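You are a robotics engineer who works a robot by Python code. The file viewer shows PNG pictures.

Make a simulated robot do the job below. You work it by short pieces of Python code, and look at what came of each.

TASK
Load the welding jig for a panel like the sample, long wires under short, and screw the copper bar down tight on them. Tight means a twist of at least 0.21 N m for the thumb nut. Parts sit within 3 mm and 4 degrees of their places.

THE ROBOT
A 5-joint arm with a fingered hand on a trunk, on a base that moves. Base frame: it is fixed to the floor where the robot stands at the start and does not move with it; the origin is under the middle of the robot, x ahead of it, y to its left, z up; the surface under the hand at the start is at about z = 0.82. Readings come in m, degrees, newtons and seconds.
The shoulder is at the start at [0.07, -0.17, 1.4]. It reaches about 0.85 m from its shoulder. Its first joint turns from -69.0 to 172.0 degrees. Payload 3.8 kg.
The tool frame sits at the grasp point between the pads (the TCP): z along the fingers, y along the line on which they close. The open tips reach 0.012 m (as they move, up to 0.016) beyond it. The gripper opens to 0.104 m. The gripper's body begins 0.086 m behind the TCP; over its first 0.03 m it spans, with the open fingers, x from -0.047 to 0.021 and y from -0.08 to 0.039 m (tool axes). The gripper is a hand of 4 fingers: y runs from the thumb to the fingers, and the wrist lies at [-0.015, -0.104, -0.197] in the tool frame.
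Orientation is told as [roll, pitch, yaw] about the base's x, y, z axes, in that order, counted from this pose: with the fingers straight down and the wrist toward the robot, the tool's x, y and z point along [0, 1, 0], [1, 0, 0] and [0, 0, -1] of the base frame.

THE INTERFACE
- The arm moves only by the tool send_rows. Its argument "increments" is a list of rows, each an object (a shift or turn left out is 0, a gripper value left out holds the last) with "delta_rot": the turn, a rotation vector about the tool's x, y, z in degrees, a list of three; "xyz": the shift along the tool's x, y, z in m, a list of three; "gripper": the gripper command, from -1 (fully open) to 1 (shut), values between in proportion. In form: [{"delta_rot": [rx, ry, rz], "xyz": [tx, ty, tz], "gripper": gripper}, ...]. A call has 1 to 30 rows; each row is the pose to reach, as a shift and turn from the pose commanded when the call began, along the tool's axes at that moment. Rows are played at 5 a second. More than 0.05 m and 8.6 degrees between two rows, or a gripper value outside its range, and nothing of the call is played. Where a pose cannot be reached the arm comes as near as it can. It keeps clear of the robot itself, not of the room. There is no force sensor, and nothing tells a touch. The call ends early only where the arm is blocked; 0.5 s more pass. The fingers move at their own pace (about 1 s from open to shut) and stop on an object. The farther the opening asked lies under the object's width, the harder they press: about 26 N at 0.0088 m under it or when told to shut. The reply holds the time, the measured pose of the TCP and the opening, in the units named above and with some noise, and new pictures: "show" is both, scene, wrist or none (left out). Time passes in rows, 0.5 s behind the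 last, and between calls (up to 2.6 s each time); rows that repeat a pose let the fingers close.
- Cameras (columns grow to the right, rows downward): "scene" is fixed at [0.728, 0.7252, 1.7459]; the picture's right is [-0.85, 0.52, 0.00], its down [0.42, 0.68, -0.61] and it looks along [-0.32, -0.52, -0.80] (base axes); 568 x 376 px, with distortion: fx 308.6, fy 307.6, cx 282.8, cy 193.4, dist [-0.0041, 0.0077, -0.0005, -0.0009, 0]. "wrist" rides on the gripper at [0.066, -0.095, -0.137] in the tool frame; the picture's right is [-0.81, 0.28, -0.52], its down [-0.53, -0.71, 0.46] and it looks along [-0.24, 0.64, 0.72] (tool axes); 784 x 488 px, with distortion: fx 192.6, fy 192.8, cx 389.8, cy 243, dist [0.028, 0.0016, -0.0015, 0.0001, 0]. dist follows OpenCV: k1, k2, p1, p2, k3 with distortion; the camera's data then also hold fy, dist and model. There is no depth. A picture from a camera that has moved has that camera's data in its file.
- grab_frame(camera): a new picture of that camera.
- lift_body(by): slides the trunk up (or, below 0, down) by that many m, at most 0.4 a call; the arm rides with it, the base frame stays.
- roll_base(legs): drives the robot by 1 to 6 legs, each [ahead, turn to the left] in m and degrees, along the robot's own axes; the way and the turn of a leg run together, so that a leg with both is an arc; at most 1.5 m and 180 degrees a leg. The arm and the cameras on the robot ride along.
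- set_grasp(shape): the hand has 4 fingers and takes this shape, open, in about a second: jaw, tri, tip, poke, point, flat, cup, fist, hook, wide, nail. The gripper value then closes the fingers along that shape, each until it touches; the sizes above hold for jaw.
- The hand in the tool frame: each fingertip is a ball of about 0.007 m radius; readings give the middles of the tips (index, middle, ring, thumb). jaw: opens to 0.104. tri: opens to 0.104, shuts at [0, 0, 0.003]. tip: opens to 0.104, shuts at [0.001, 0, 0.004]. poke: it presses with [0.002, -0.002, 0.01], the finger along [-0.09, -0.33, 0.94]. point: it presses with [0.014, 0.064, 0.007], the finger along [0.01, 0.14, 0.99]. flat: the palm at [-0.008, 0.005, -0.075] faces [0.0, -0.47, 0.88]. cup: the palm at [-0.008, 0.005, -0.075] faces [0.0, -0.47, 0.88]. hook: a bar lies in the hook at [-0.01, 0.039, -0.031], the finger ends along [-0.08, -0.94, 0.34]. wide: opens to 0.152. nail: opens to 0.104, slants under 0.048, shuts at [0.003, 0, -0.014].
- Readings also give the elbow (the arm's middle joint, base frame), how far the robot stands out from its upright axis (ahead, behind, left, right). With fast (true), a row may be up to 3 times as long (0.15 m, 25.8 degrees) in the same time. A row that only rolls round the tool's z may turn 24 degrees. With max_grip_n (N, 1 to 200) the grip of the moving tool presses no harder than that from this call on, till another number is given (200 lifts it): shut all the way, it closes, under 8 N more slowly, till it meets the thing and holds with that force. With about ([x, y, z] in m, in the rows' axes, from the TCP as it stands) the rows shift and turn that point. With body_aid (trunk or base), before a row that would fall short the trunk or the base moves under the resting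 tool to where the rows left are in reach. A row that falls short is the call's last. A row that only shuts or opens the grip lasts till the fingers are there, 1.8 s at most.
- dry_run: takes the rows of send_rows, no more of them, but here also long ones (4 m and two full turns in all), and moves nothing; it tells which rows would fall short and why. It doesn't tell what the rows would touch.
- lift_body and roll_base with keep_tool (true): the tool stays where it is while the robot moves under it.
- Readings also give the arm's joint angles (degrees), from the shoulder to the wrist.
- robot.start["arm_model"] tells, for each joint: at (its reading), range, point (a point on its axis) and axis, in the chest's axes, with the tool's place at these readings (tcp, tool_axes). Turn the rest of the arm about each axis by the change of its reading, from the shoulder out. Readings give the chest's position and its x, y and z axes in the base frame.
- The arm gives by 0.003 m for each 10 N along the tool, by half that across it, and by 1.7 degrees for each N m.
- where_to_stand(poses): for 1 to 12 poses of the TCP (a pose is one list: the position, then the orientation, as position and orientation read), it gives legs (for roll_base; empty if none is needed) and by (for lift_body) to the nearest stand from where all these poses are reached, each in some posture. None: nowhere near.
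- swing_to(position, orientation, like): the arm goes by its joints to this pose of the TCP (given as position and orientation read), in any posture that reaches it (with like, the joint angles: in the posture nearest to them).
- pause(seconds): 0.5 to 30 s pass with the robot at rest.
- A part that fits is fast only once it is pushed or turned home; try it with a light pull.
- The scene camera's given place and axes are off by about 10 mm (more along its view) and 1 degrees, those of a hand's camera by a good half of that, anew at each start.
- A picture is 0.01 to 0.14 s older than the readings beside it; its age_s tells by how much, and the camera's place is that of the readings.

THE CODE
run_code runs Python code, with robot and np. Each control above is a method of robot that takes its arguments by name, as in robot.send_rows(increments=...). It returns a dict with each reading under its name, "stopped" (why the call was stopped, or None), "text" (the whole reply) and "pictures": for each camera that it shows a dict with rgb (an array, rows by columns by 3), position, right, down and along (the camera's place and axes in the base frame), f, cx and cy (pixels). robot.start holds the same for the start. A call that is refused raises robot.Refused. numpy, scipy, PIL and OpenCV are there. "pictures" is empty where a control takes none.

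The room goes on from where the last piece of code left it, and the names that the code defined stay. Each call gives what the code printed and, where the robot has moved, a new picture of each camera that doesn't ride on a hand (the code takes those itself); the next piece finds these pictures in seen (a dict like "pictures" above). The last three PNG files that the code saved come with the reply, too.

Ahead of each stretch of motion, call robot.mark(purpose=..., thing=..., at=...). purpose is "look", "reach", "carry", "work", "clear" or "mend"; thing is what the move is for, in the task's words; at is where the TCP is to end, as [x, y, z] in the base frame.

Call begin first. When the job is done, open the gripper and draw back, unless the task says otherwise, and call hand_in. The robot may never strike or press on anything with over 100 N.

Request:
begin()

```text
The code runs in /workdir/runs/start0.
time: 0.0
position: [0.4075, -0.6428, 1.0446]
orientation: [0.0, 0.0, 0.1]
gripper_width: 0.1036
shape: jaw
fingertips: [[0.0061, 0.0583, 0.0029], [-0.0115, 0.0591, 0.0045], [-0.0284, 0.0591, 0.0001], [0.0006, -0.0589, 0.0013]]
joint angles: [-53.0, 100.6, 0.0, 62.5, 0.0, 27.5, 100.6]
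elbow: [0.1381, -0.5055, 1.4167]
trunk travel left (down, up): [-0.853, 0.087]
robot x, y, heading: [0.0001, -0.0024, 0.3]
stands out: [0.484, 0.272, 0.309, 0.707]
chest position: [-0.0007, -0.0003, 1.4005]
chest axes: [[1.0, 0.0, 0.0], [0.0, 1.0, 0.0003], [0.0, -0.0003, 1.0]]
at 0 s; pictures: scene
```

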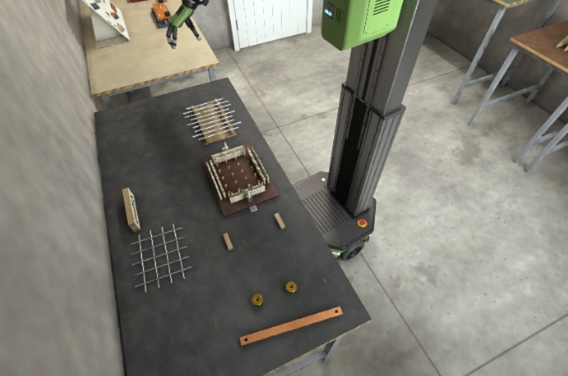

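```python
import numpy as np, cv2
from PIL import Image
print(robot.start.keys())
print(robot.start['text'])
print(robot.start['arm_model'])
p=robot.start['pictures']
for k,v in p.items():
    print(k,{a:b for a,b in v.items() if a!='rgb'})
s=robot.grab_frame(camera='scene')
w=robot.grab_frame(camera='wrist')
print(s.keys()); print(w['text'])
S=s['pictures']['scene']; W=w['pictures']['wrist']
print({a:b for a,b in W.items() if a!='rgb'})
Image.fromarray(S['rgb']).resize((568*3,376*3),Image.LANCZOS).save('scene.png')
Image.fromarray(W['rgb']).resize((784*2,488*2),Image.LANCZOS).save('wrist.png')
```

```text
dict_keys(['stopped', 'text', 'time', 'position', 'orientation', 'gripper_width', 'shape', 'fingertips', 'joint angles', 'elbow', 'trunk travel left (down, up)', 'robot x, y, heading', 'stands out', 'chest position', 'chest axes', 'pictures', 'arm_model'])
time: 0.0
position: [0.4075, -0.6428, 1.0446]
orientation: [0.0, 0.0, 0.1]
gripper_width: 0.1036
shape: jaw
fingertips: [[0.0061, 0.0583, 0.0029], [-0.0115, 0.0591, 0.0045], [-0.0284, 0.0591, 0.0001], [0.0006, -0.0589, 0.0013]]
joint angles: [-53.0, 100.6, 0.0, 62.5, 0.0, 27.5, 100.6]
elbow: [0.1381, -0.5055, 1.4167]
trunk travel left (down, up): [-0.853, 0.087]
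robot x, y, heading: [0.0001, -0.0024, 0.3]
stands out: [0.484, 0.272, 0.309, 0.707]
chest position: [-0.0007, -0.0003, 1.4005]
chest axes: [[1.0, 0.0, 0.0], [0.0, 1.0, 0.0003], [0.0, -0.0003, 1.0]]
{'at': [-53.0, 100.59, 0.0, 62.54, 0.0, 27.46, 100.58], 'range': [[-66.0, 170.0], [-23.0, 147.0], [0.0, 0.0], [2.0, 144.0], [0.0, 0.0], [-115.0, 115.0], [-172.0, 172.0]], 'point': [[0.07, -0.1, 0.0001], [0.07, -0.1691, 0.0001], [0.0849, -0.2692, 0.0114], [0.1376, -0.5029, 0.0141], [0.1878, -0.5699, -0.0317], [0.3038, -0.6573, -0.1584], [0.3369, -0.6573, -0.2024]], 'axis': [[0.0, -1.0, 0.0003], [-0.6019, 0.0003, 0.7986], [0.0, 0.0, 0.0], [0.785, 0.1839, 0.5916], [0.0, 0.0, 0.0], [0.785, 0.1839, 0.5916], [0.6018, -0.0002, -0.7986]], 'slides': [False, False, False, False, False, False, False], 'tcp': [0.4083, -0.6423, -0.3557], 'tool_axes': [[-0.0001, 1.0, -0.0003], [1.0, 0.0001, 0.0], [0.0, -0.0003, -1.0]]}
scene {'position': array([0.728 , 0.7252, 1.7459]), 'right': array([-0.8526,  0.5226,  0.    ]), 'down': array([ 0.4156,  0.678 , -0.6063]), 'along': array([-0.3169, -0.5169, -0.7952]), 'f': 308.6, 'cx': 282.8, 'cy': 193.4, 'fy': 307.6, 'dist': array([-0.0041,  0.0077, -0.0005, -0.0009,  0.    ]), 'model': 'radial', 'age_s': 0.062}
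wrist {'position': array([ 0.314 , -0.5747,  1.1813]), 'right': array([ 0.2751, -0.8106,  0.5168]), 'down': array([-0.7118, -0.5331, -0.4572]), 'along': array([ 0.6463, -0.2421, -0.7237]), 'f': 192.6, 'cx': 389.8, 'cy': 243.0, 'fy': 192.8, 'dist': array([ 0.028 ,  0.0016, -0.0015,  0.0001,  0.    ]), 'model': 'radial', 'age_s': 0.046}
dict_keys(['stopped', 'text', 'taken', 'pictures'])
taken
{'position': array([ 0.314 , -0.5747,  1.1813]), 'right': array([ 0.2751, -0.8106,  0.5168]), 'down': array([-0.7118, -0.5331, -0.4572]), 'along': array([ 0.6463, -0.2421, -0.7237]), 'f': 192.6, 'cx': 389.8, 'cy': 243.0, 'fy': 192.8, 'dist': array([ 0.028 ,  0.0016, -0.0015,  0.0001,  0.    ]), 'model': 'radial', 'age_s': 0.046}
at 0 s; pictures: scene.png, wrist.png
```

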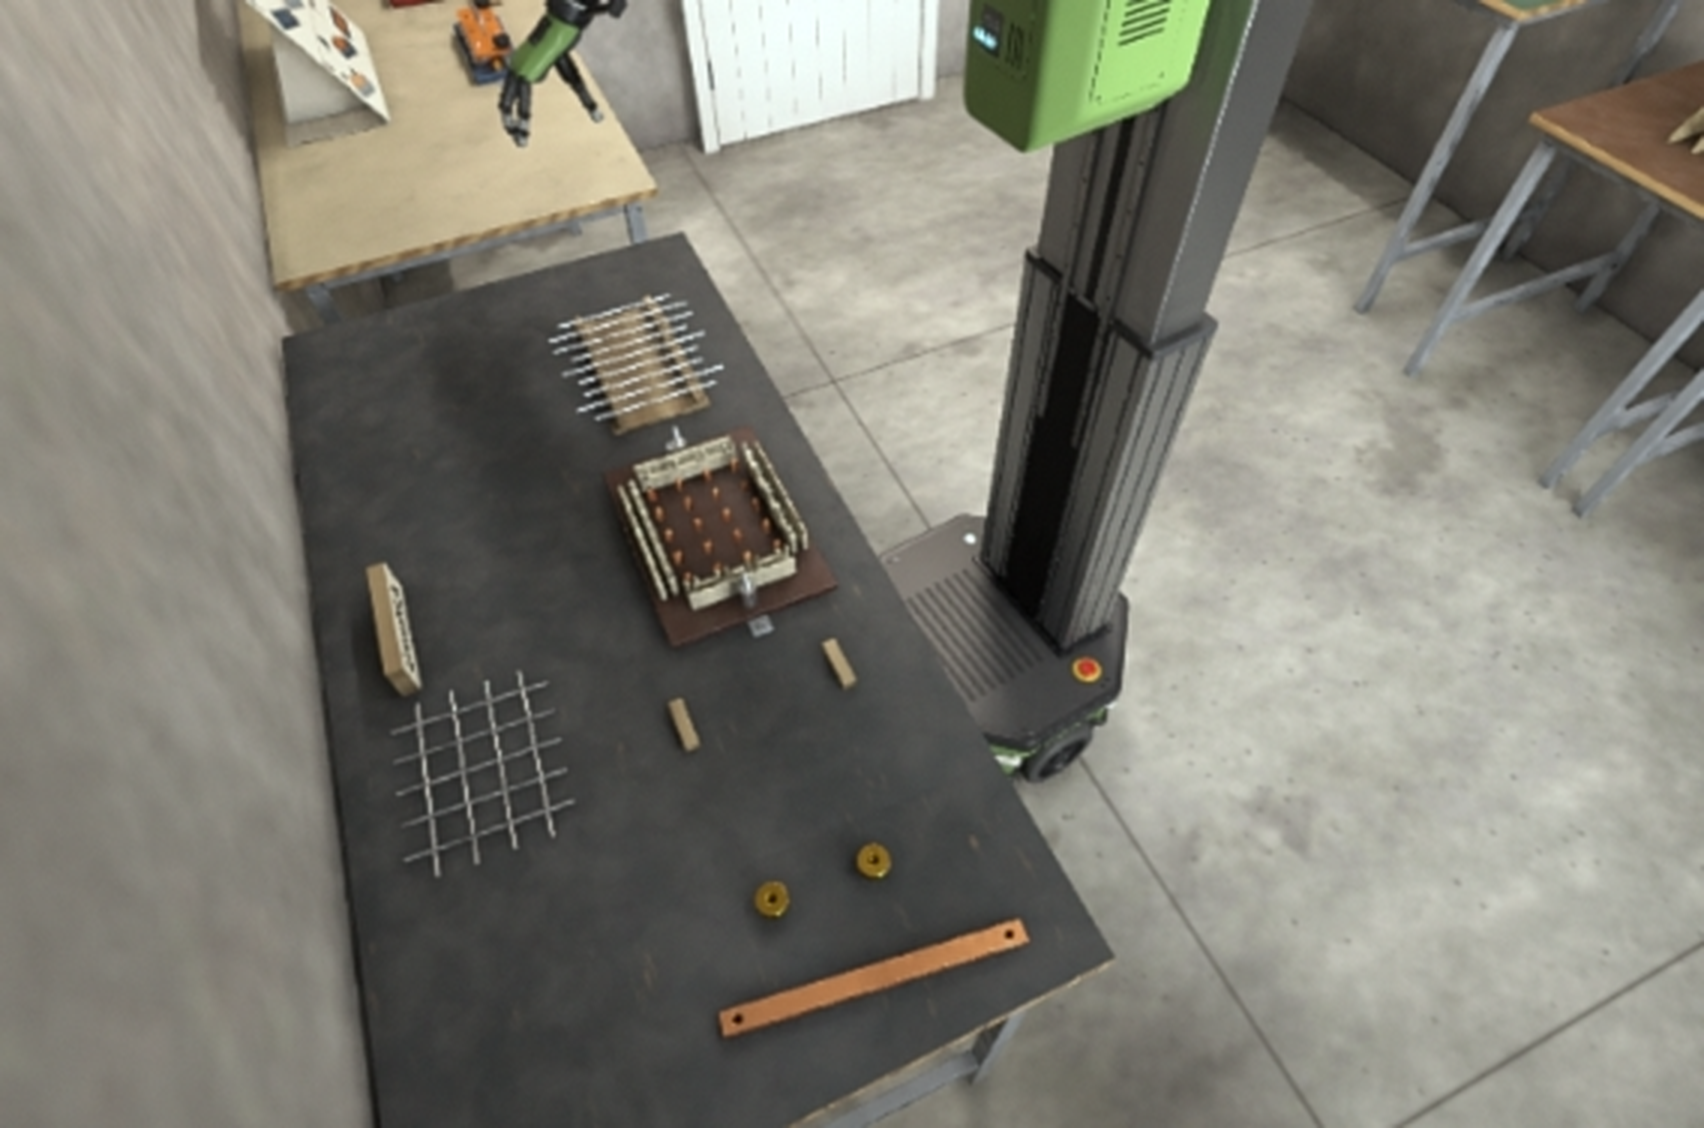

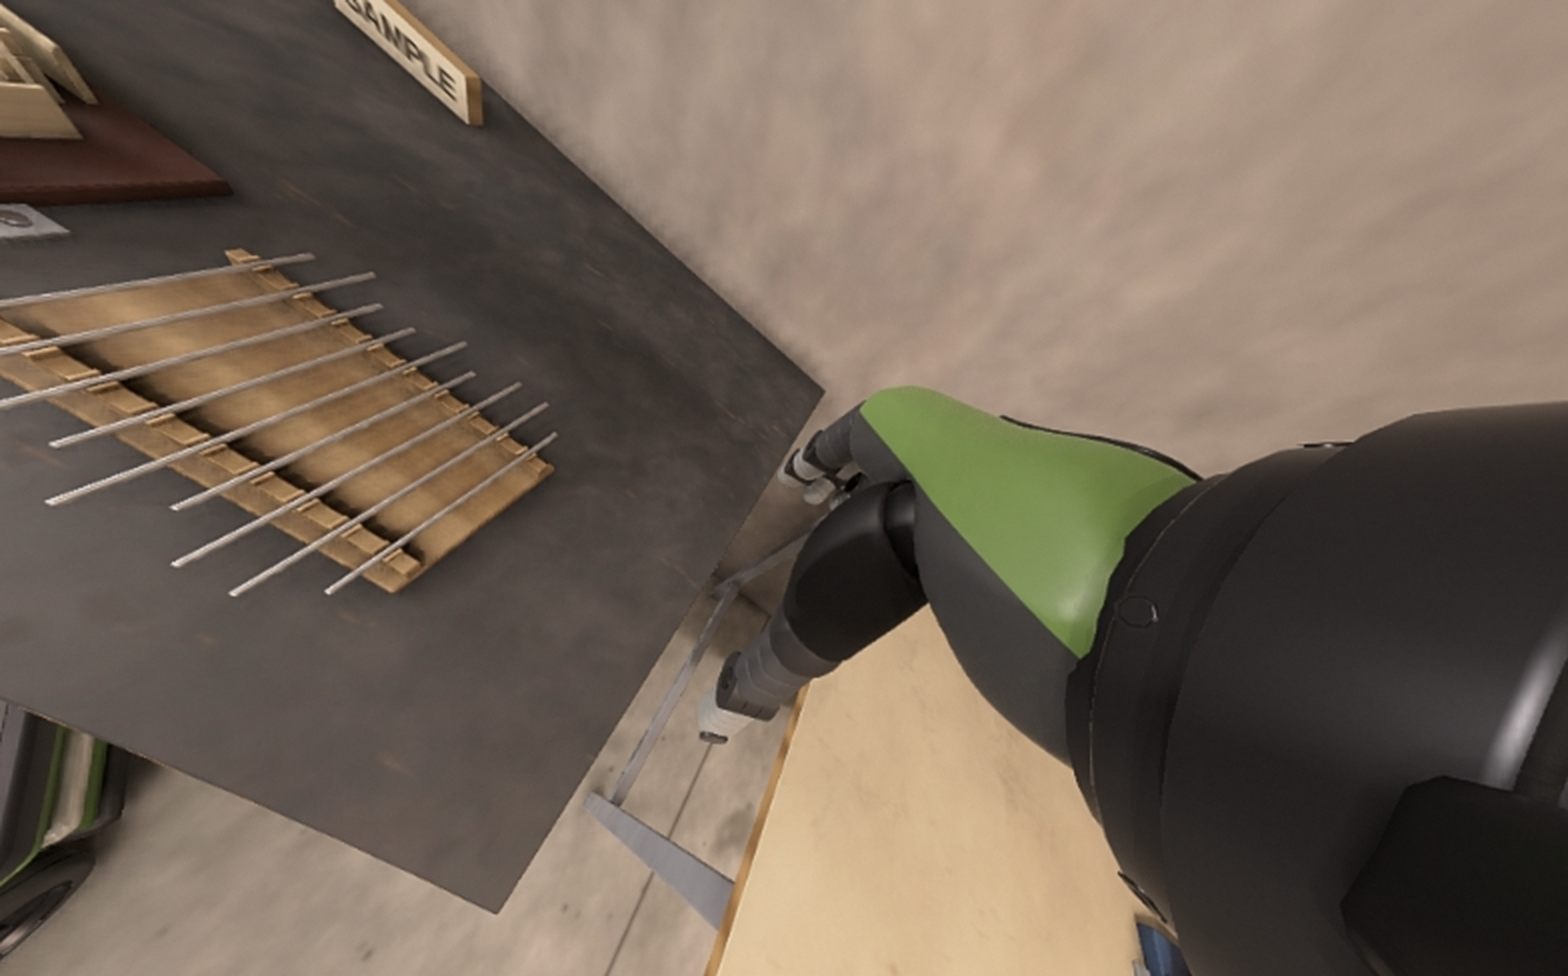

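```python
import numpy as np, cv2, pickle
from PIL import Image, ImageDraw
from scipy.spatial.transform import Rotation as Rot
def cam_R(c): 
    M=np.array([c['right'],c['down'],c['along']]).T
    u,s,vt=np.linalg.svd(M); return u@vt
def Kmat(c): return np.array([[c['f'],0,c['cx']],[0,c['fy'],c['cy']],[0,0,1.]])
def proj(c,P):
    P=np.atleast_2d(np.array(P,float)); R=cam_R(c)
    q=(P-c['position'])@R
    x=q[:,0]/q[:,2]; y=q[:,1]/q[:,2]
    k1,k2,p1,p2,k3=c['dist']; r2=x*x+y*y
    d=1+k1*r2+k2*r2*r2+k3*r2**3
    xd=x*d+2*p1*x*y+p2*(r2+2*x*x); yd=y*d+p1*(r2+2*y*y)+2*p2*x*y
    uv=np.stack([c['f']*xd+c['cx'],c['fy']*yd+c['cy']],1)
    uv[q[:,2]<=0.005]=-1e4
    return uv
def ray(c,uv):
    uv=np.atleast_2d(np.array(uv,float))
    n=cv2.undistortPointsIter(uv.reshape(-1,1,2),Kmat(c),np.array(c['dist'],float),None,None,(3,100,1e-10)).reshape(-1,2)
    d=np.c_[n,np.ones(len(n))]@cam_R(c).T
    return d/np.linalg.norm(d,axis=1,keepdims=True)
def onz(c,uv,z):
    d=ray(c,uv); t=(z-c['position'][2])/d[:,2]
    return c['position']+d*t[:,None]
def grab(cam,n=6):
    fr=[robot.grab_frame(camera=cam)['pictures'][cam] for _ in range(n)]
    c=dict(fr[-1]); c['rgb']=np.mean([f['rgb'].astype(np.float32) for f in fr],0)
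    for k in ['position','right','down','along']:
        c[k]=np.mean([f[k] for f in fr],0)
    return c
def save(im,name): Image.fromarray(np.clip(im,0,255).astype(np.uint8)).save(name)
def crop(c,x0,y0,x1,y1,s,name=None,grid=True,pts=None,gain=1.0):
    im=c['rgb'].astype(np.float32)*gain
    xs=x0+(np.arange(int((x1-x0)*s))+.5)/s; ys=y0+(np.arange(int((y1-y0)*s))+.5)/s
    X,Y=np.meshgrid(xs,ys)
    o=cv2.remap(im,X.astype(np.float32),Y.astype(np.float32),cv2.INTER_CUBIC)
    I=Image.fromarray(np.clip(o,0,255).astype(np.uint8)); d=ImageDraw.Draw(I)
    if grid:
        st=10 if s>=5 else 20 if s>=2.5 else 50
        for x in range(int(np.ceil(x0/st))*st,int(x1),st):
            d.line([((x-x0)*s,0),((x-x0)*s,8)],fill=(255,255,0)); d.text(((x-x0)*s+2,8),str(x),fill=(255,255,0))
        for y in range(int(np.ceil(y0/st))*st,int(y1),st):
            d.line([(0,(y-y0)*s),(8,(y-y0)*s)],fill=(255,255,0)); d.text((10,(y-y0)*s-4),str(y),fill=(255,255,0))
    if pts is not None:
        for u,v in pts:
            a,b=(u-x0)*s,(v-y0)*s
            d.line([(a-4,b),(a+4,b)],fill=(0,255,0)); d.line([(a,b-4),(a,b+4)],fill=(0,255,0))
    if name: I.save(name)
    return I
def ortho(c,x0,x1,y0,y1,z,res,name=None,pts=None,gain=1.0,st=0.02):
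    # up = +x, left = +y
    xs=x1-(np.arange(int((x1-x0)/res))+.5)*res; ys=y1-(np.arange(int((y1-y0)/res))+.5)*res
    Y,X=np.meshgrid(ys,xs)
    uv=proj(c,np.c_[X.ravel(),Y.ravel(),np.full(X.size,z)]).astype(np.float32)
    o=cv2.remap(c['rgb'].astype(np.float32)*gain,uv[:,0].reshape(X.shape),uv[:,1].reshape(X.shape),cv2.INTER_CUBIC)
    I=Image.fromarray(np.clip(o,0,255).astype(np.uint8)); d=ImageDraw.Draw(I)
    for x in np.arange(np.ceil(x0/st)*st,x1,st):
        r=(x1-x)/res; d.line([(0,r),(8,r)],fill=(255,255,0)); d.text((10,r-4),'%.2f'%x,fill=(255,255,0))
    for y in np.arange(np.ceil(y0/st)*st,y1,st):
        r=(y1-y)/res; d.line([(r,0),(r,8)],fill=(255,255,0)); d.text((r-10,10),'%.2f'%y,fill=(255,255,0))
    if pts is not None:
        for p in pts:
            a,b=(y1-p[1])/res,(x1-p[0])/res
            d.line([(a-4,b),(a+4,b)],fill=(0,255,0)); d.line([(a,b-4),(a,b+4)],fill=(0,255,0))
    if name: I.save(name)
    return I
np.set_printoptions(precision=4,suppress=True,linewidth=160)
S0=grab('scene',16); W0=grab('wrist',8)
ortho(S0,0.2,0.95,-0.7,0.7,0.82,0.001,'o.png',st=0.05)
crop(S0,185,135,295,225,12,'jig.png')
crop(S0,115,210,205,300,12,'sample.png')
```

```text
at 0 s; pictures: o.png, jig.png, sample.png
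```

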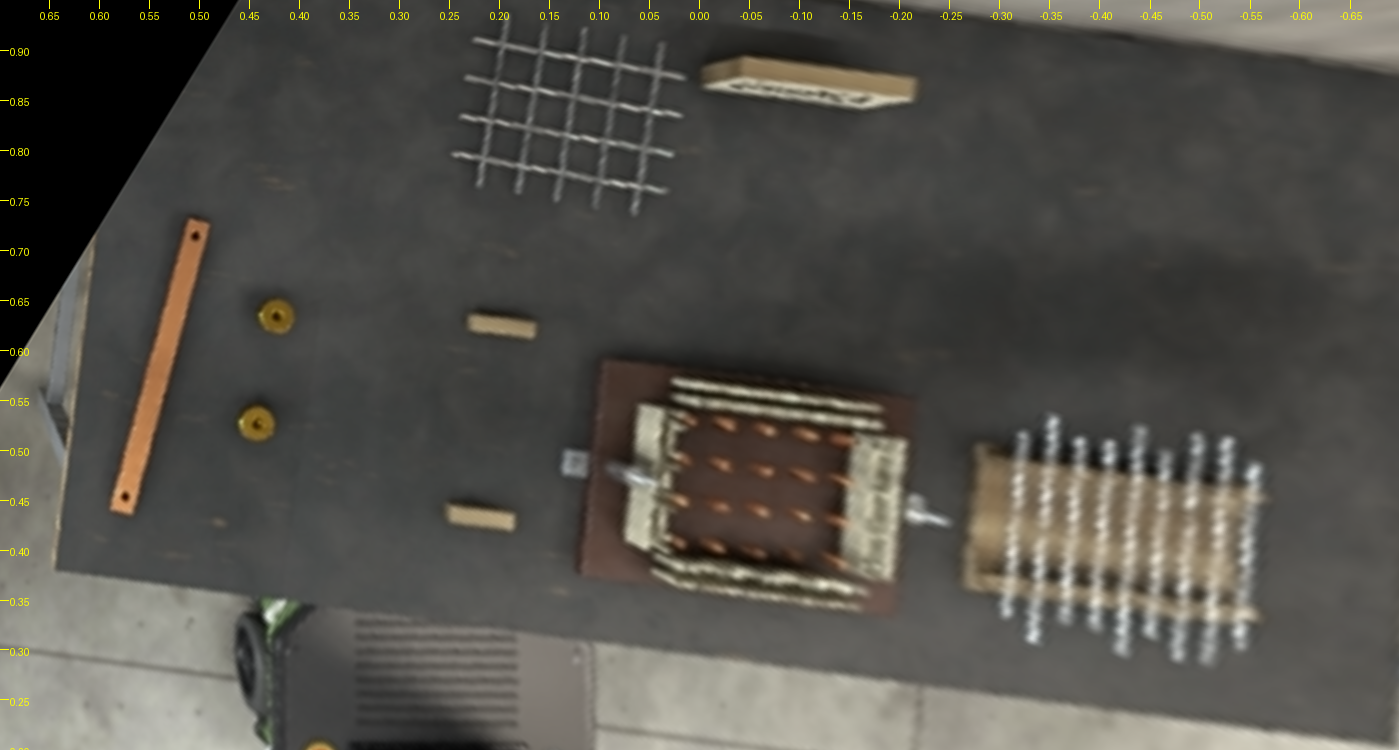

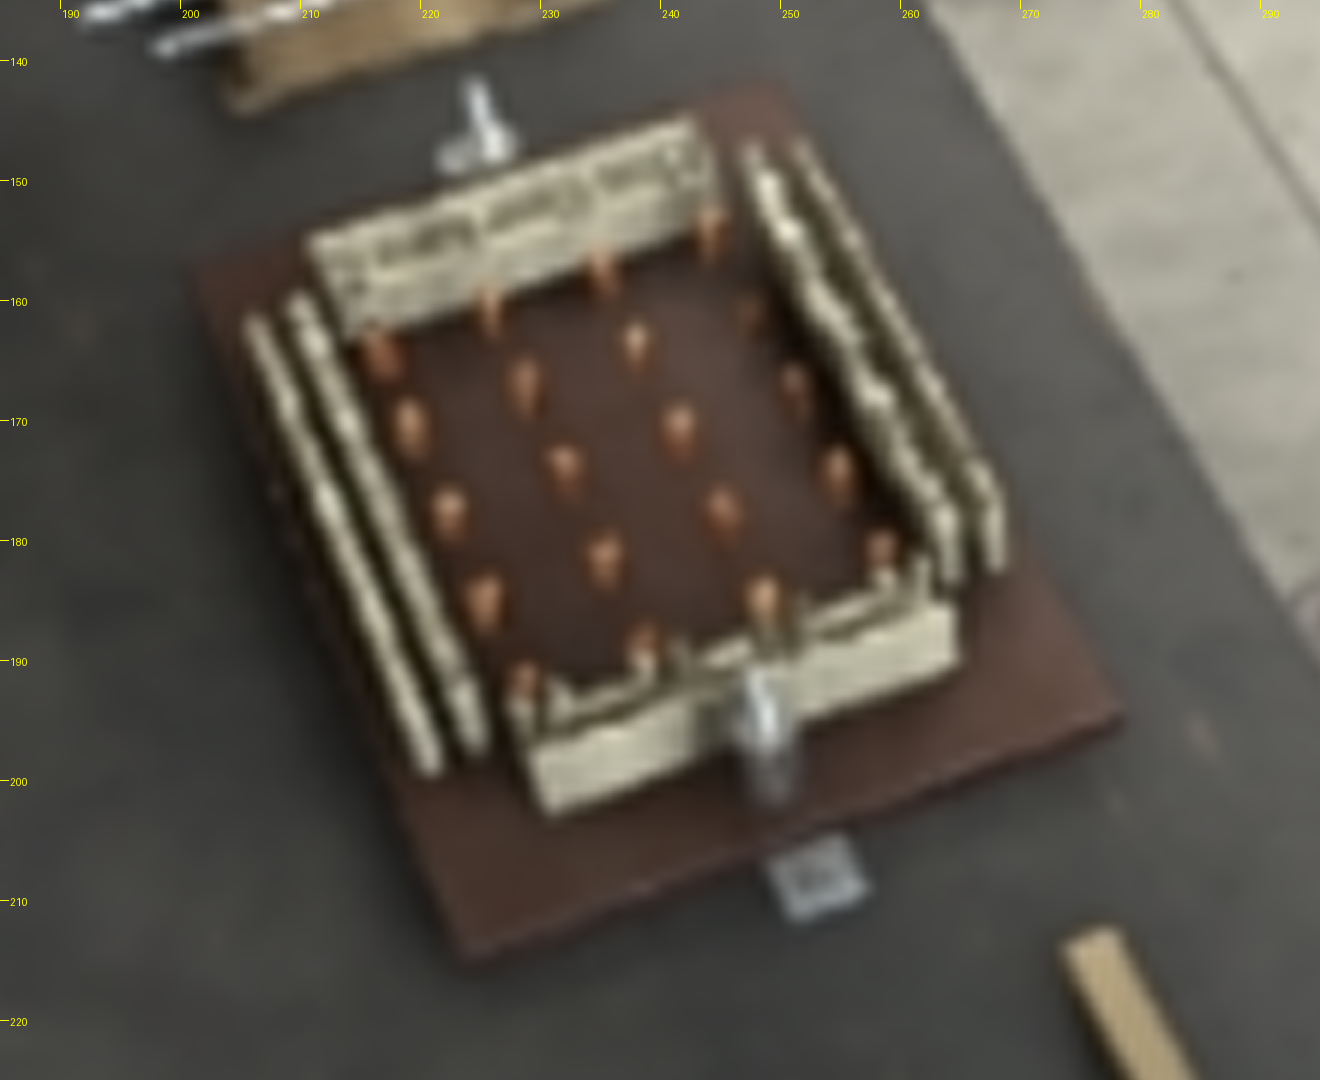

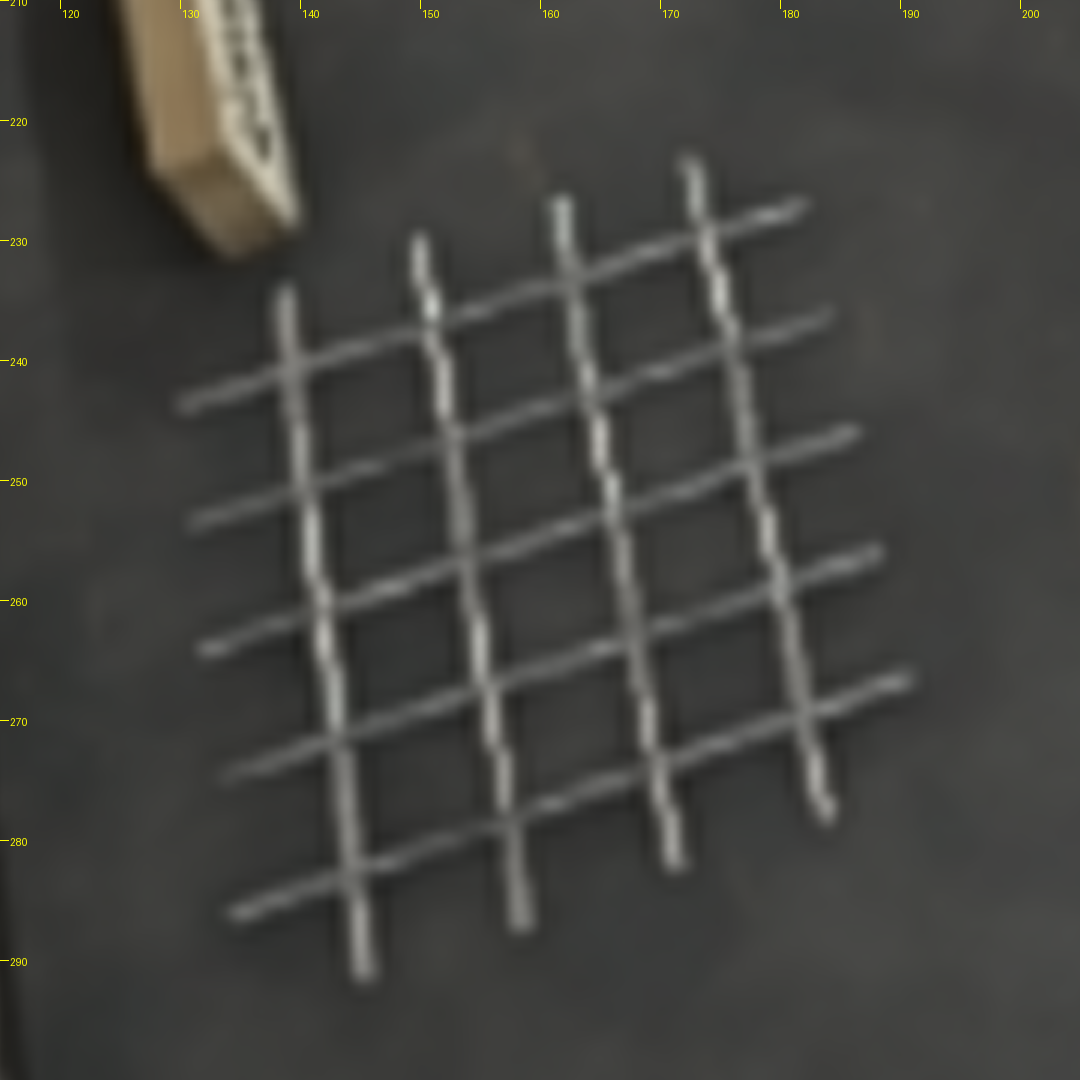

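```python
AM=robot.start['arm_model']
q_at=np.array(AM['at']); pts_=np.array(AM['point']); axs_=np.array(AM['axis']); rng_=np.array(AM['range'])
JI=[0,1,3,5,6]
for i in JI: axs_[i]/=np.linalg.norm(axs_[i])
tcp0=np.array(AM['tcp']); RT0=np.array(AM['tool_axes']).T
R0=np.array([[0,1,0],[1,0,0],[0,0,-1.]]).T
def rpy2R(o): return Rot.from_euler('xyz',o,degrees=True).as_matrix()@R0
def R2rpy(R): return Rot.from_matrix(R@R0.T).as_euler('xyz',degrees=True)
def rod(a,t):
    K=np.array([[0,-a[2],a[1]],[a[2],0,-a[0]],[-a[1],a[0],0]])
    return np.eye(3)+np.sin(t)*K+(1-np.cos(t))*K@K
def fk(q5,full=False):
    R=np.eye(3); t=np.zeros(3); P=[];A=[]
    for k,i in enumerate(JI):
        P.append(R@pts_[i]+t); A.append(R@axs_[i])
        Ri=rod(axs_[i],np.radians(q5[k]-q_at[i])); ti=pts_[i]-Ri@pts_[i]
        t=R@ti+t; R=R@Ri
    if full: return R@tcp0+t,R@RT0,np.array(P),np.array(A)
    return R@tcp0+t,R@RT0
lo=rng_[JI,0]; hi=rng_[JI,1]
def ik(p,R,base=(0,0,0),x0=None,iters=60):
    # unknown: 5 joints + chest height
    Rb=rod([0,0,1],np.radians(base[2])); pl=Rb.T@(np.array(p)-[base[0],base[1],0]); Rl=Rb.T@R
    x=np.array(x0,float).copy()
    for it in range(iters):
        pp,RR,P,A=fk(x[:5],True)
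        e=np.r_[pl-pp-[0,0,x[5]],0.3*Rot.from_matrix(Rl@RR.T).as_rotvec()]
        if np.linalg.norm(e)<2e-5: break
        J=np.zeros((6,6)); J[:3,:5]=np.cross(A,pp-P).T; J[3:,:5]=0.3*A.T; J[2,5]=1
        d=np.linalg.solve(J.T@J+1e-6*np.eye(6),J.T@e)
        m=np.max(np.abs(d)); 
        if m>0.3: d*=0.3/m
        x[:5]=np.clip(x[:5]+np.degrees(d[:5]),lo,hi); x[5]=np.clip(x[5]+d[5],0.55,1.487)
    return x,np.linalg.norm(e)
rs=np.random.RandomState(0)
def ikall(p,R,base=(0,0,0),n=14):
    out=[]
    for k in range(n):
        x0=np.r_[lo+(hi-lo)*rs.rand(5),0.9+0.55*rs.rand()]
        x,e=ik(p,R,base,x0,40)
        if e<2e-4 and not any(np.abs(x[:5]-o[:5]).max()<2 for o in out): out.append(x)
    return out
print(fk(q_at[JI]), fk([0,0,0,0,0],True))
for name,p in [('rack',[0.41,-0.43,0.85]),('jig',[0.46,-0.05,0.86]),('bar',[0.58,0.54,0.83])]:
    for yaw in [-97,-50,-7,40,83,130,173]:
        print(name,yaw,[np.round(s,2).tolist() for s in ikall(p,rpy2R([0,0,yaw]))])
```

```text
(array([ 0.4083, -0.6423, -0.3557]), array([[-0.0001,  1.    ,  0.    ],
       [ 1.    ,  0.0001, -0.0003],
       [-0.0003,  0.    , -1.    ]])) (array([ 0.0349, -0.1542, -0.8434]), array([[ 0.0001,  0.7988, -0.6017],
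       [ 1.    , -0.0002, -0.    ],
       [-0.0001, -0.6017, -0.7988]]), array([[ 0.07  , -0.1   ,  0.0001],
       [ 0.07  , -0.1691,  0.0001],
       [ 0.0997, -0.1691, -0.3395],
       [ 0.07  , -0.1692, -0.6229],
       [ 0.0701, -0.1692, -0.678 ]]), array([[ 0.    , -1.    ,  0.0003],
       [-1.    ,  0.0001, -0.0001],
       [-0.0001, -1.    ,  0.0002],
       [-0.0001, -1.    ,  0.0002],
       [ 0.0002, -0.0002, -1.    ]]))
rack -97 []
rack -50 [[-9.36, 32.44, 92.86, -62.1, 61.6, 1.39]]
rack -7 [[-54.3, 104.61, 109.73, -24.07, 110.25, 1.26]]
rack 40 [[-52.88, 106.46, 93.06, 20.74, 74.08, 1.24]]
rack 83 [[-58.56, 120.64, 78.35, 55.63, 48.2, 1.19]]
rack 130 []
rack 173 []
jig -97 []
jig -50 []
jig -7 []
jig 40 []
jig 83 []
jig 130 []
jig 173 []
bar -97 []
bar -50 []
bar -7 []
bar 40 []
bar 83 []
bar 130 []
bar 173 []
at 0 s; pictures: none, as the robot has not moved
```

```python
crop(W0,0,100,300,320,5,'rack.png')
crop(S0,230,270,350,355,11,'bar.png')
ortho(W0,0.25,0.6,-0.62,-0.15,0.84,0.0004,'o.png')
```

```text
at 0 s; pictures: rack.png, bar.png, o.png
```

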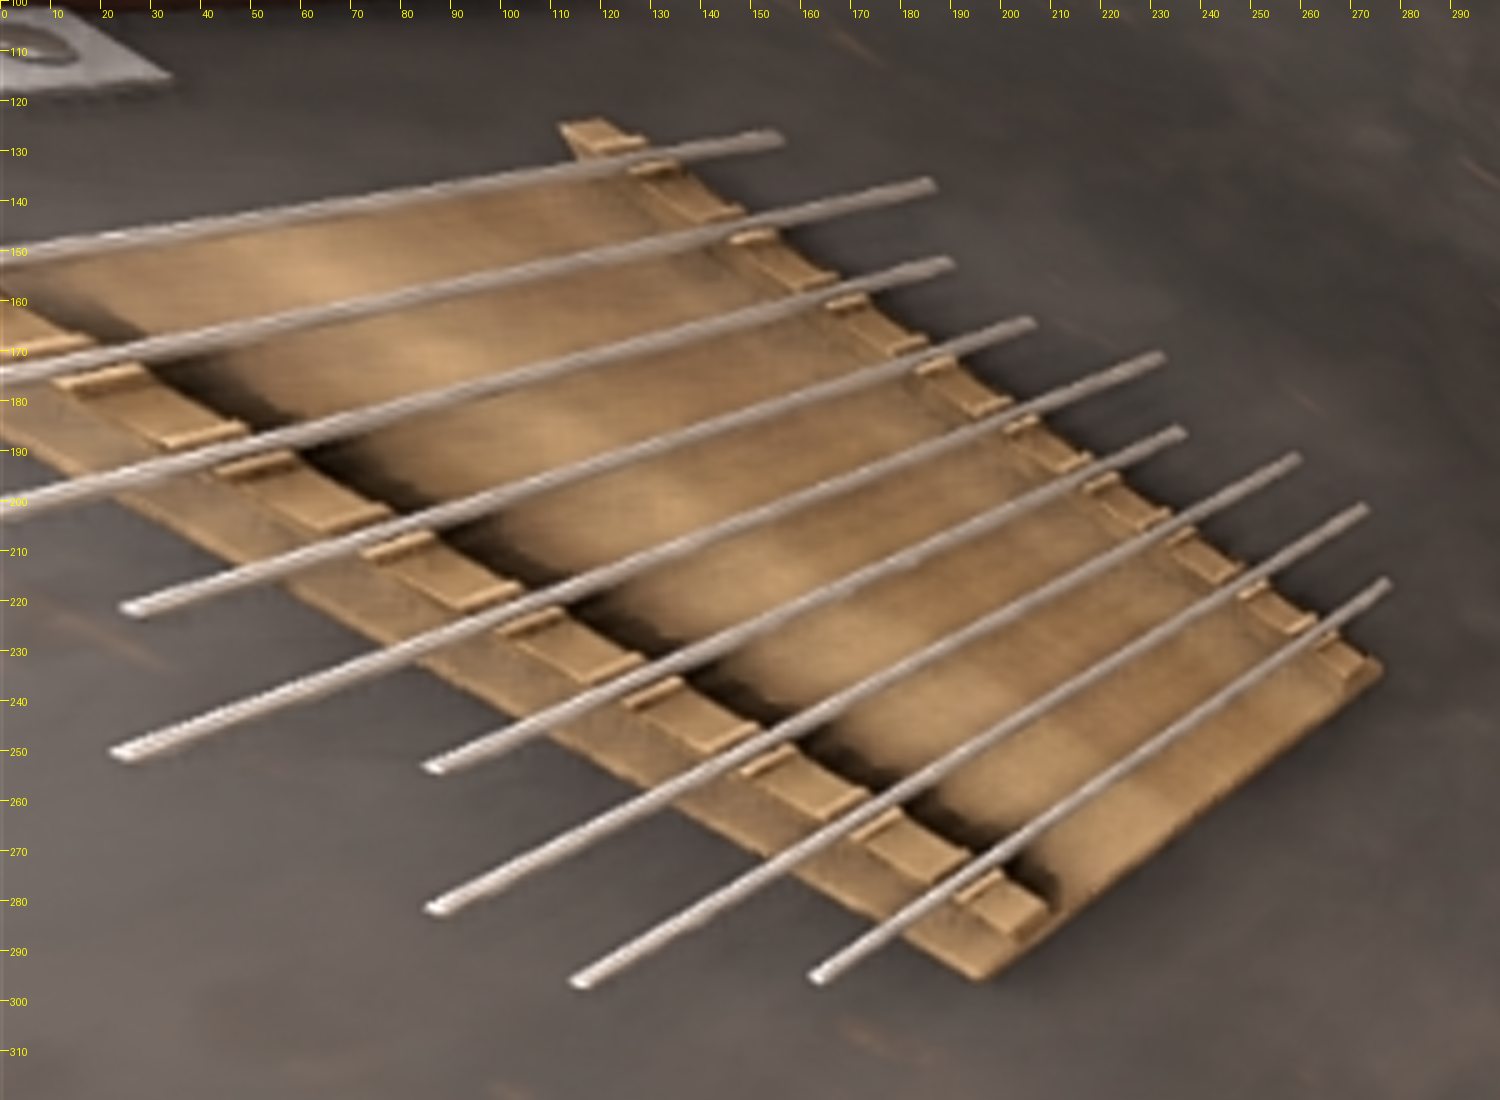

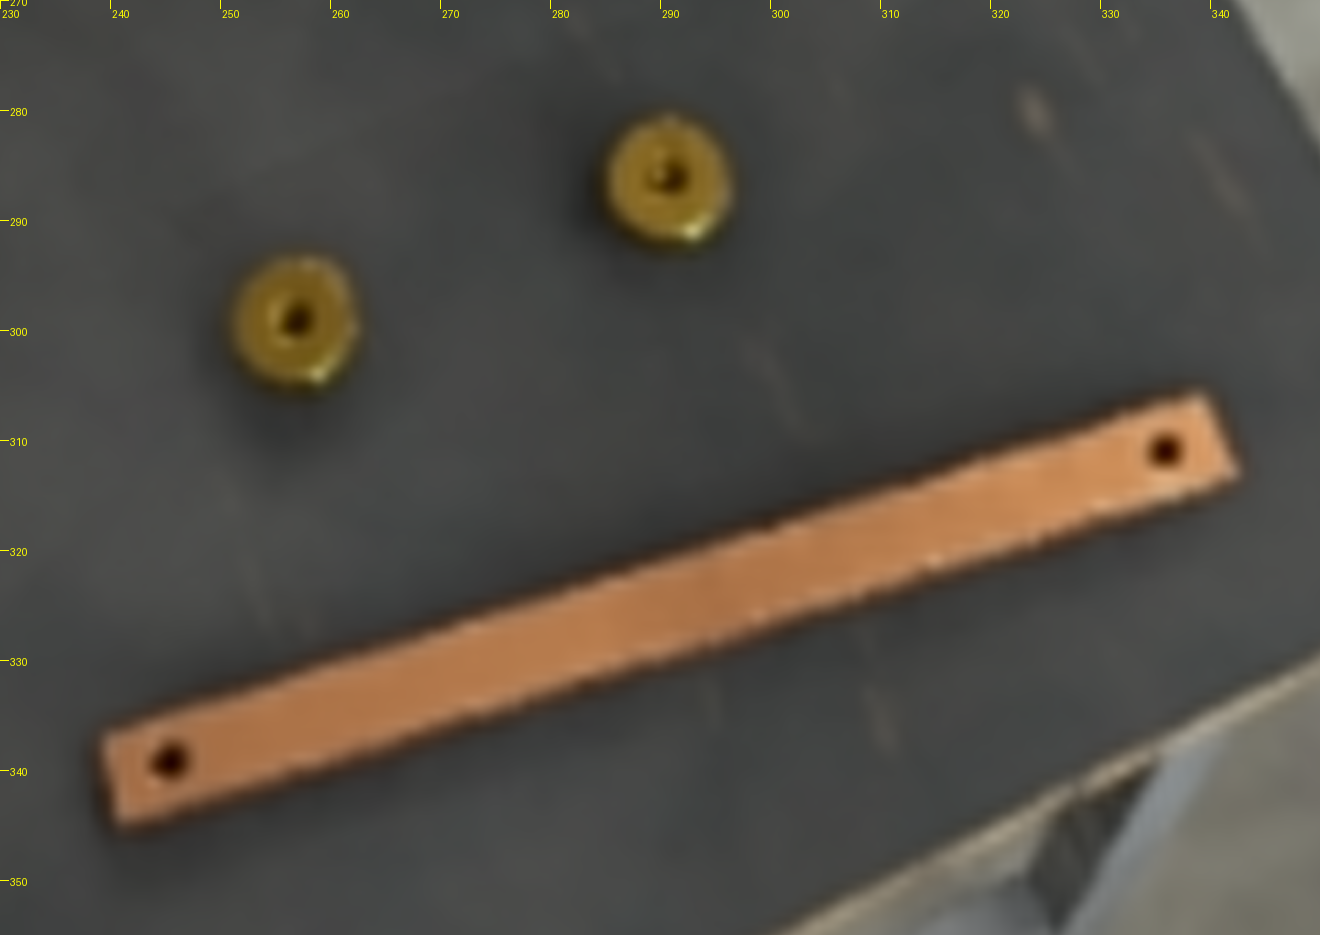

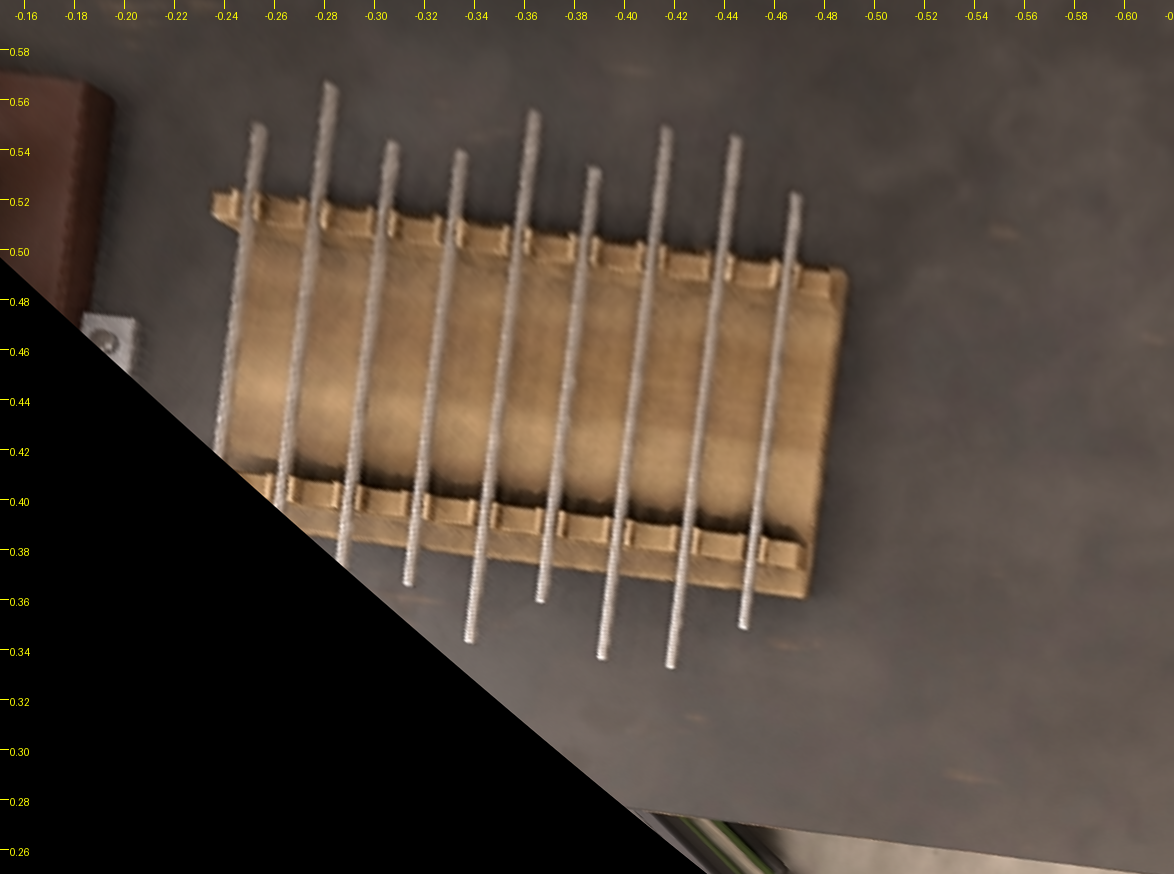

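```python
import time
# analytic IK: arm plane holds the shoulder and the roll axis
p0,Rz0,P0,A0=fk([0,0,0,0,0],True)
SH=P0[1].copy(); Wt=Rz0.T@(P0[3]-p0); At=Rz0.T@A0[4]
print('wrist in tool',Wt,'roll axis in tool',At)
up=P0[2]-SH; fo=P0[3]-P0[2]; L2=np.linalg.norm(fo); print(up,fo,L2)
def ika(p,R,base=(0,0,0),hs=np.arange(0.9,1.4871,0.004),lim=True):
    Rb=rod([0,0,1],np.radians(base[2])); pl=Rb.T@(np.array(p)-[base[0],base[1],0]); Rl=Rb.T@R
    w=pl+Rl@Wt; a=Rl@At
    d=w[None]-SH[None]-np.outer(hs,[0,0,1.])
    out=[]
    n=np.cross(d,a); n/=np.linalg.norm(n,axis=1,keepdims=True)+1e-12
    u=np.cross(n,[0,1.,0]); u/=np.linalg.norm(u,axis=1,keepdims=True)+1e-12
    for su in (1,-1):
      for sn in (1,-1):
        uu=su*u; nn=sn*n   # uu = image of +x ; nn = image of -y
        vv=np.cross(uu,-nn) # image of +z
        el=up[0]*uu+up[2]*vv
        f=np.linalg.norm(d-el,axis=1)-L2
        for i in np.where(f[:-1]*f[1:]<0)[0]:
            if uu[i]@uu[i+1]<0.9: continue
            q1=np.degrees(np.arctan2(uu[i,2],uu[i,0]))
            z1=np.array([-uu[i,2],0,uu[i,0]])
            q2=np.degrees(np.arctan2(vv[i,1],vv[i]@z1))
            g=d[i]-el[i]
            q4=np.degrees(np.arctan2(g@uu[i],-g@vv[i])-np.arctan2(fo[0],-fo[2]))
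            q6=np.degrees(np.arctan2(a@uu[i],-a@vv[i]))-q4
            q4=(q4+180)%360-180; q6=(q6+180)%360-180
            if lim and not(lo[0]-2<q1<hi[0]+2 and lo[1]-2<q2<hi[1]+2 and lo[2]-2<q4<hi[2]+2 and lo[3]-2<q6<hi[3]+2): continue
            _,Rr=fk([q1,q2,q4,q6,0]); rv=Rot.from_matrix(Rr.T@Rl).as_rotvec()
            q7=np.degrees(rv@At)
            if lim and abs(q7)>172: continue
            out.append(np.array([q1,q2,q4,q6,q7,hs[i]+0.004*f[i]/(f[i]-f[i+1])]))
    return out
t=time.time(); print(ika([0.41,-0.43,0.85],rpy2R([0,0,83])),time.time()-t)
import matplotlib
matplotlib.use('Agg')
import matplotlib.pyplot as plt
```

```text
wrist in tool [-0.0151 -0.1046 -0.1973] roll axis in tool [-0.      0.6018  0.7986]
[ 0.0296 -0.     -0.3396] [-0.0296 -0.0001 -0.2834] 0.28498780675671015
[array([-58.4588, 120.7408,  78.0977,  55.9285,  48.3356,   1.1911])] 0.003907680511474609
Traceback (most recent call last):
  File "code5", line 37, in <module>
    import matplotlib
ModuleNotFoundError: No module named 'matplotlib'
at 0 s; pictures: none, as the robot has not moved
```

```python
def hmap(yaw,tilt=0,xs=np.arange(0.85,0.19,-0.05),ys=np.arange(0.3,-0.86,-0.05)):
    print('yaw',yaw,'tilt',tilt); print('      '+' '.join('%5.2f'%y for y in ys))
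    R=rpy2R([0,0,yaw])@rod([1,0,0],np.radians(tilt))
    for x in xs:
        row=[]
        for y in ys:
            s=ika([x,y,0.86],R)
            row.append('  .  ' if not s else '%4d%s'%(round(s[0][5]*1000),'*' if len(s)>1 else ' '))
        print('%5.2f '%x+' '.join(row))
for yaw in [-90,-45,0,45,90]: hmap(yaw)
```

```text
.  
 0.55   .     .     .     .     .     .     .     .     .     .     .     .     .     .   1306  1404  1461    .     .     .    935    .     .     .  
 0.50   .     .     .     .     .     .     .     .     .     .     .     .     .   1233  1353  1442    .     .     .     .     .     .     .     .  
 0.45   .     .     .     .     .     .     .     .     .     .     .     .     .   1281  1380  1463    .     .     .     .     .     .     .     .  
 0.40   .     .     .     .     .     .     .     .     .     .     .     .     .   1305  1390  1469    .     .     .     .     .     .    969    .  
 0.35   .     .     .     .     .     .     .     .     .     .     .     .   1210  1310  1384  1458    .     .     .   1302  1278  1239    .     .  
 0.30   .     .     .     .     .     .     .     .     .     .     .     .     .   1297  1356  1307* 1326  1335  1335  1324  1302  1265  1204    .  
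 0.25   .     .     .     .     .     .     .     .     .     .     .     .     .     .     .     .     .   1387  1373  1355  1330  1292  1234  1044*
 0.20   .     .     .     .     .     .     .     .     .     .     .     .     .     .     .     .     .     .   1437  1397  1362  1319  1258   967*
yaw 0 tilt 0
       0.30  0.25  0.20  0.15  0.10  0.05  0.00 -0.05 -0.10 -0.15 -0.20 -0.25 -0.30 -0.35 -0.40 -0.45 -0.50 -0.55 -0.60 -0.65 -0.70 -0.75 -0.80 -0.85
 0.85   .     .     .     .     .     .     .     .     .     .     .     .     .     .     .     .     .     .     .     .     .     .     .     .  
 0.80   .     .     .     .     .     .     .     .     .     .     .     .     .     .     .     .     .     .     .     .     .     .     .     .  
 0.75   .     .     .     .     .     .     .     .     .     .     .     .     .     .     .     .     .     .     .     .     .     .     .     .  
 0.70   .     .     .     .     .     .     .     .     .     .     .     .     .     .     .     .     .     .     .     .     .     .     .     .  
 0.65   .     .     .     .     .     .     .     .     .     .     .     .     .     .   1066  1039   975    .     .     .     .     .     .     .  
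 0.60   .     .     .     .     .     .     .     .     .     .     .     .     .   1130  1126  1114  1090  1041    .     .     .     .     .     .  
 0.55   .     .     .     .     .     .     .     .     .     .     .     .   1160  1166  1168  1165  1153  1127  1075    .     .     .     .     .  
 0.50   .     .     .     .     .     .     .     .     .     .     .     .   1181  1193  1202  1206  1201  1185  1152  1087    .     .     .     .  
 0.45   .     .     .     .     .     .     .     .     .     .     .   1178  1197  1217  1233  1242  1242  1232  1207  1163   924*   .     .     .  
 0.40   .     .     .     .     .     .     .     .     .     .     .   1182  1211  1241  1264  1278  1281  1273  1253  1217  1151    .     .     .  
 0.35   .     .     .     .     .     .     .     .     .     .     .     .   1229  1271  1299  1315  1319  1312  1293  1260  1205   982*   .     .  
 0.30   .     .     .     .     .     .     .     .     .     .     .     .   1264  1313  1341  1354  1356  1348  1328  1296  1246   914*   .     .  
 0.25   .     .     .     .     .     .     .     .     .     .     .     .   1333  1369  1387  1394  1392  1380  1359  1327  1277  1192    .     .  
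 0.20   .     .     .     .     .     .     .     .   1365  1343  1361  1388  1410  1424  1431  1431  1424  1409  1386  1351  1301  1218    .     .  
yaw 45 tilt 0
       0.30  0.25  0.20  0.15  0.10  0.05  0.00 -0.05 -0.10 -0.15 -0.20 -0.25 -0.30 -0.35 -0.40 -0.45 -0.50 -0.55 -0.60 -0.65 -0.70 -0.75 -0.80 -0.85
 0.85   .     .     .     .     .     .     .     .     .     .     .     .     .     .     .     .     .     .     .     .     .     .     .     .  
 0.80   .     .     .     .     .     .     .     .     .     .     .     .     .     .     .     .     .     .     .     .     .     .     .     .  
 0.75   .     .     .     .     .     .     .     .     .     .     .     .     .     .     .     .     .     .     .     .     .     .     .     .  
 0.70   .     .     .     .     .     .     .     .     .     .     .     .     .     .     .     .     .     .     .     .     .     .     .     .  
 0.65   .     .     .     .     .     .     .     .     .     .     .     .     .     .     .     .     .     .     .     .     .     .     .     .  
 0.60   .     .     .     .     .     .     .     .     .     .     .     .     .     .     .     .     .     .     .     .     .     .     .     .  
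 0.55   .     .     .     .     .     .     .     .     .     .     .     .     .    947   985    .     .     .     .     .     .     .     .     .  
 0.50   .     .     .     .     .     .     .     .     .     .     .    993  1084  1117  1128  1120  1088   926*   .     .     .     .     .     .  
 0.45   .     .     .     .     .     .     .     .     .     .   1004  1119  1165  1189  1199  1196  1177  1136   919*   .     .     .     .     .  
 0.40   .     .     .     .     .     .     .     .     .     .   1114  1179  1218  1241  1251  1249  1235  1205  1149    .     .     .     .     .  
 0.35   .     .     .     .     .     .     .     .     .     .   1165  1222  1259  1281  1291  1290  1279  1253  1210   903*   .     .     .     .  
 0.30   .     .     .     .     .     .     .     .     .     .   1200  1256  1292  1313  1323  1323  1312  1290  1252  1186    .     .     .     .  
 0.25   .     .     .     .     .     .     .     .     .     .     .   1284  1319  1340  1349  1349  1339  1318  1283  1224    .     .     .     .  
 0.20   .     .     .     .     .     .     .     .     .     .     .   1309  1342  1361  1370  1369  1359  1339  1305  1250  1134    .     .     .  
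yaw 90 tilt 0
       0.30  0.25  0.20  0.15  0.10  0.05  0.00 -0.05 -0.10 -0.15 -0.20 -0.25 -0.30 -0.35 -0.40 -0.45 -0.50 -0.55 -0.60 -0.65 -0.70 -0.75 -0.80 -0.85
 0.85   .     .     .     .     .     .     .     .     .     .     .     .     .     .     .     .     .     .     .     .     .     .     .     .  
 0.80   .     .     .     .     .     .     .     .     .     .     .     .     .     .     .     .     .     .     .     .     .     .     .     .  
 0.75   .     .     .     .     .     .     .     .     .     .     .     .     .     .     .     .     .     .     .     .     .     .     .     .  
 0.70   .     .     .     .     .     .     .     .     .     .     .     .     .     .     .     .     .     .     .     .     .     .     .     .  
 0.65   .     .     .     .     .     .     .     .     .     .     .     .     .     .     .     .     .     .     .     .     .     .     .     .  
 0.60   .     .     .     .     .     .     .     .     .     .     .     .     .     .     .     .     .     .     .     .     .     .     .     .  
 0.55   .     .     .     .     .     .     .     .     .     .     .     .     .     .     .     .     .     .     .     .     .     .     .     .  
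 0.50   .     .     .     .     .     .     .     .     .     .     .     .     .     .     .     .     .     .     .     .     .     .     .     .  
 0.45   .     .     .     .     .     .     .     .     .     .     .     .   1075  1123  1135  1121  1072    .     .     .     .     .     .     .  
 0.40   .     .     .     .     .     .     .     .     .     .     .   1130  1183  1207  1214  1205  1179  1121    .     .     .     .     .     .  
 0.35   .     .     .     .     .     .     .     .     .     .   1134  1205  1242  1260  1266  1259    .     .     .     .     .     .     .     .  
 0.30   .     .     .     .     .     .     .     .     .    970* 1199  1251  1281    .     .     .     .     .     .     .     .     .     .     .  
 0.25   .     .     .     .     .     .     .     .     .     .   1237  1282    .     .     .     .     .     .     .     .     .     .     .     .  
 0.20   .     .     .     .     .     .     .     .     .     .     .     .     .     .     .     .     .     .     .     .     .     .     .     .
at 0 s; pictures: none, as the robot has not moved
```

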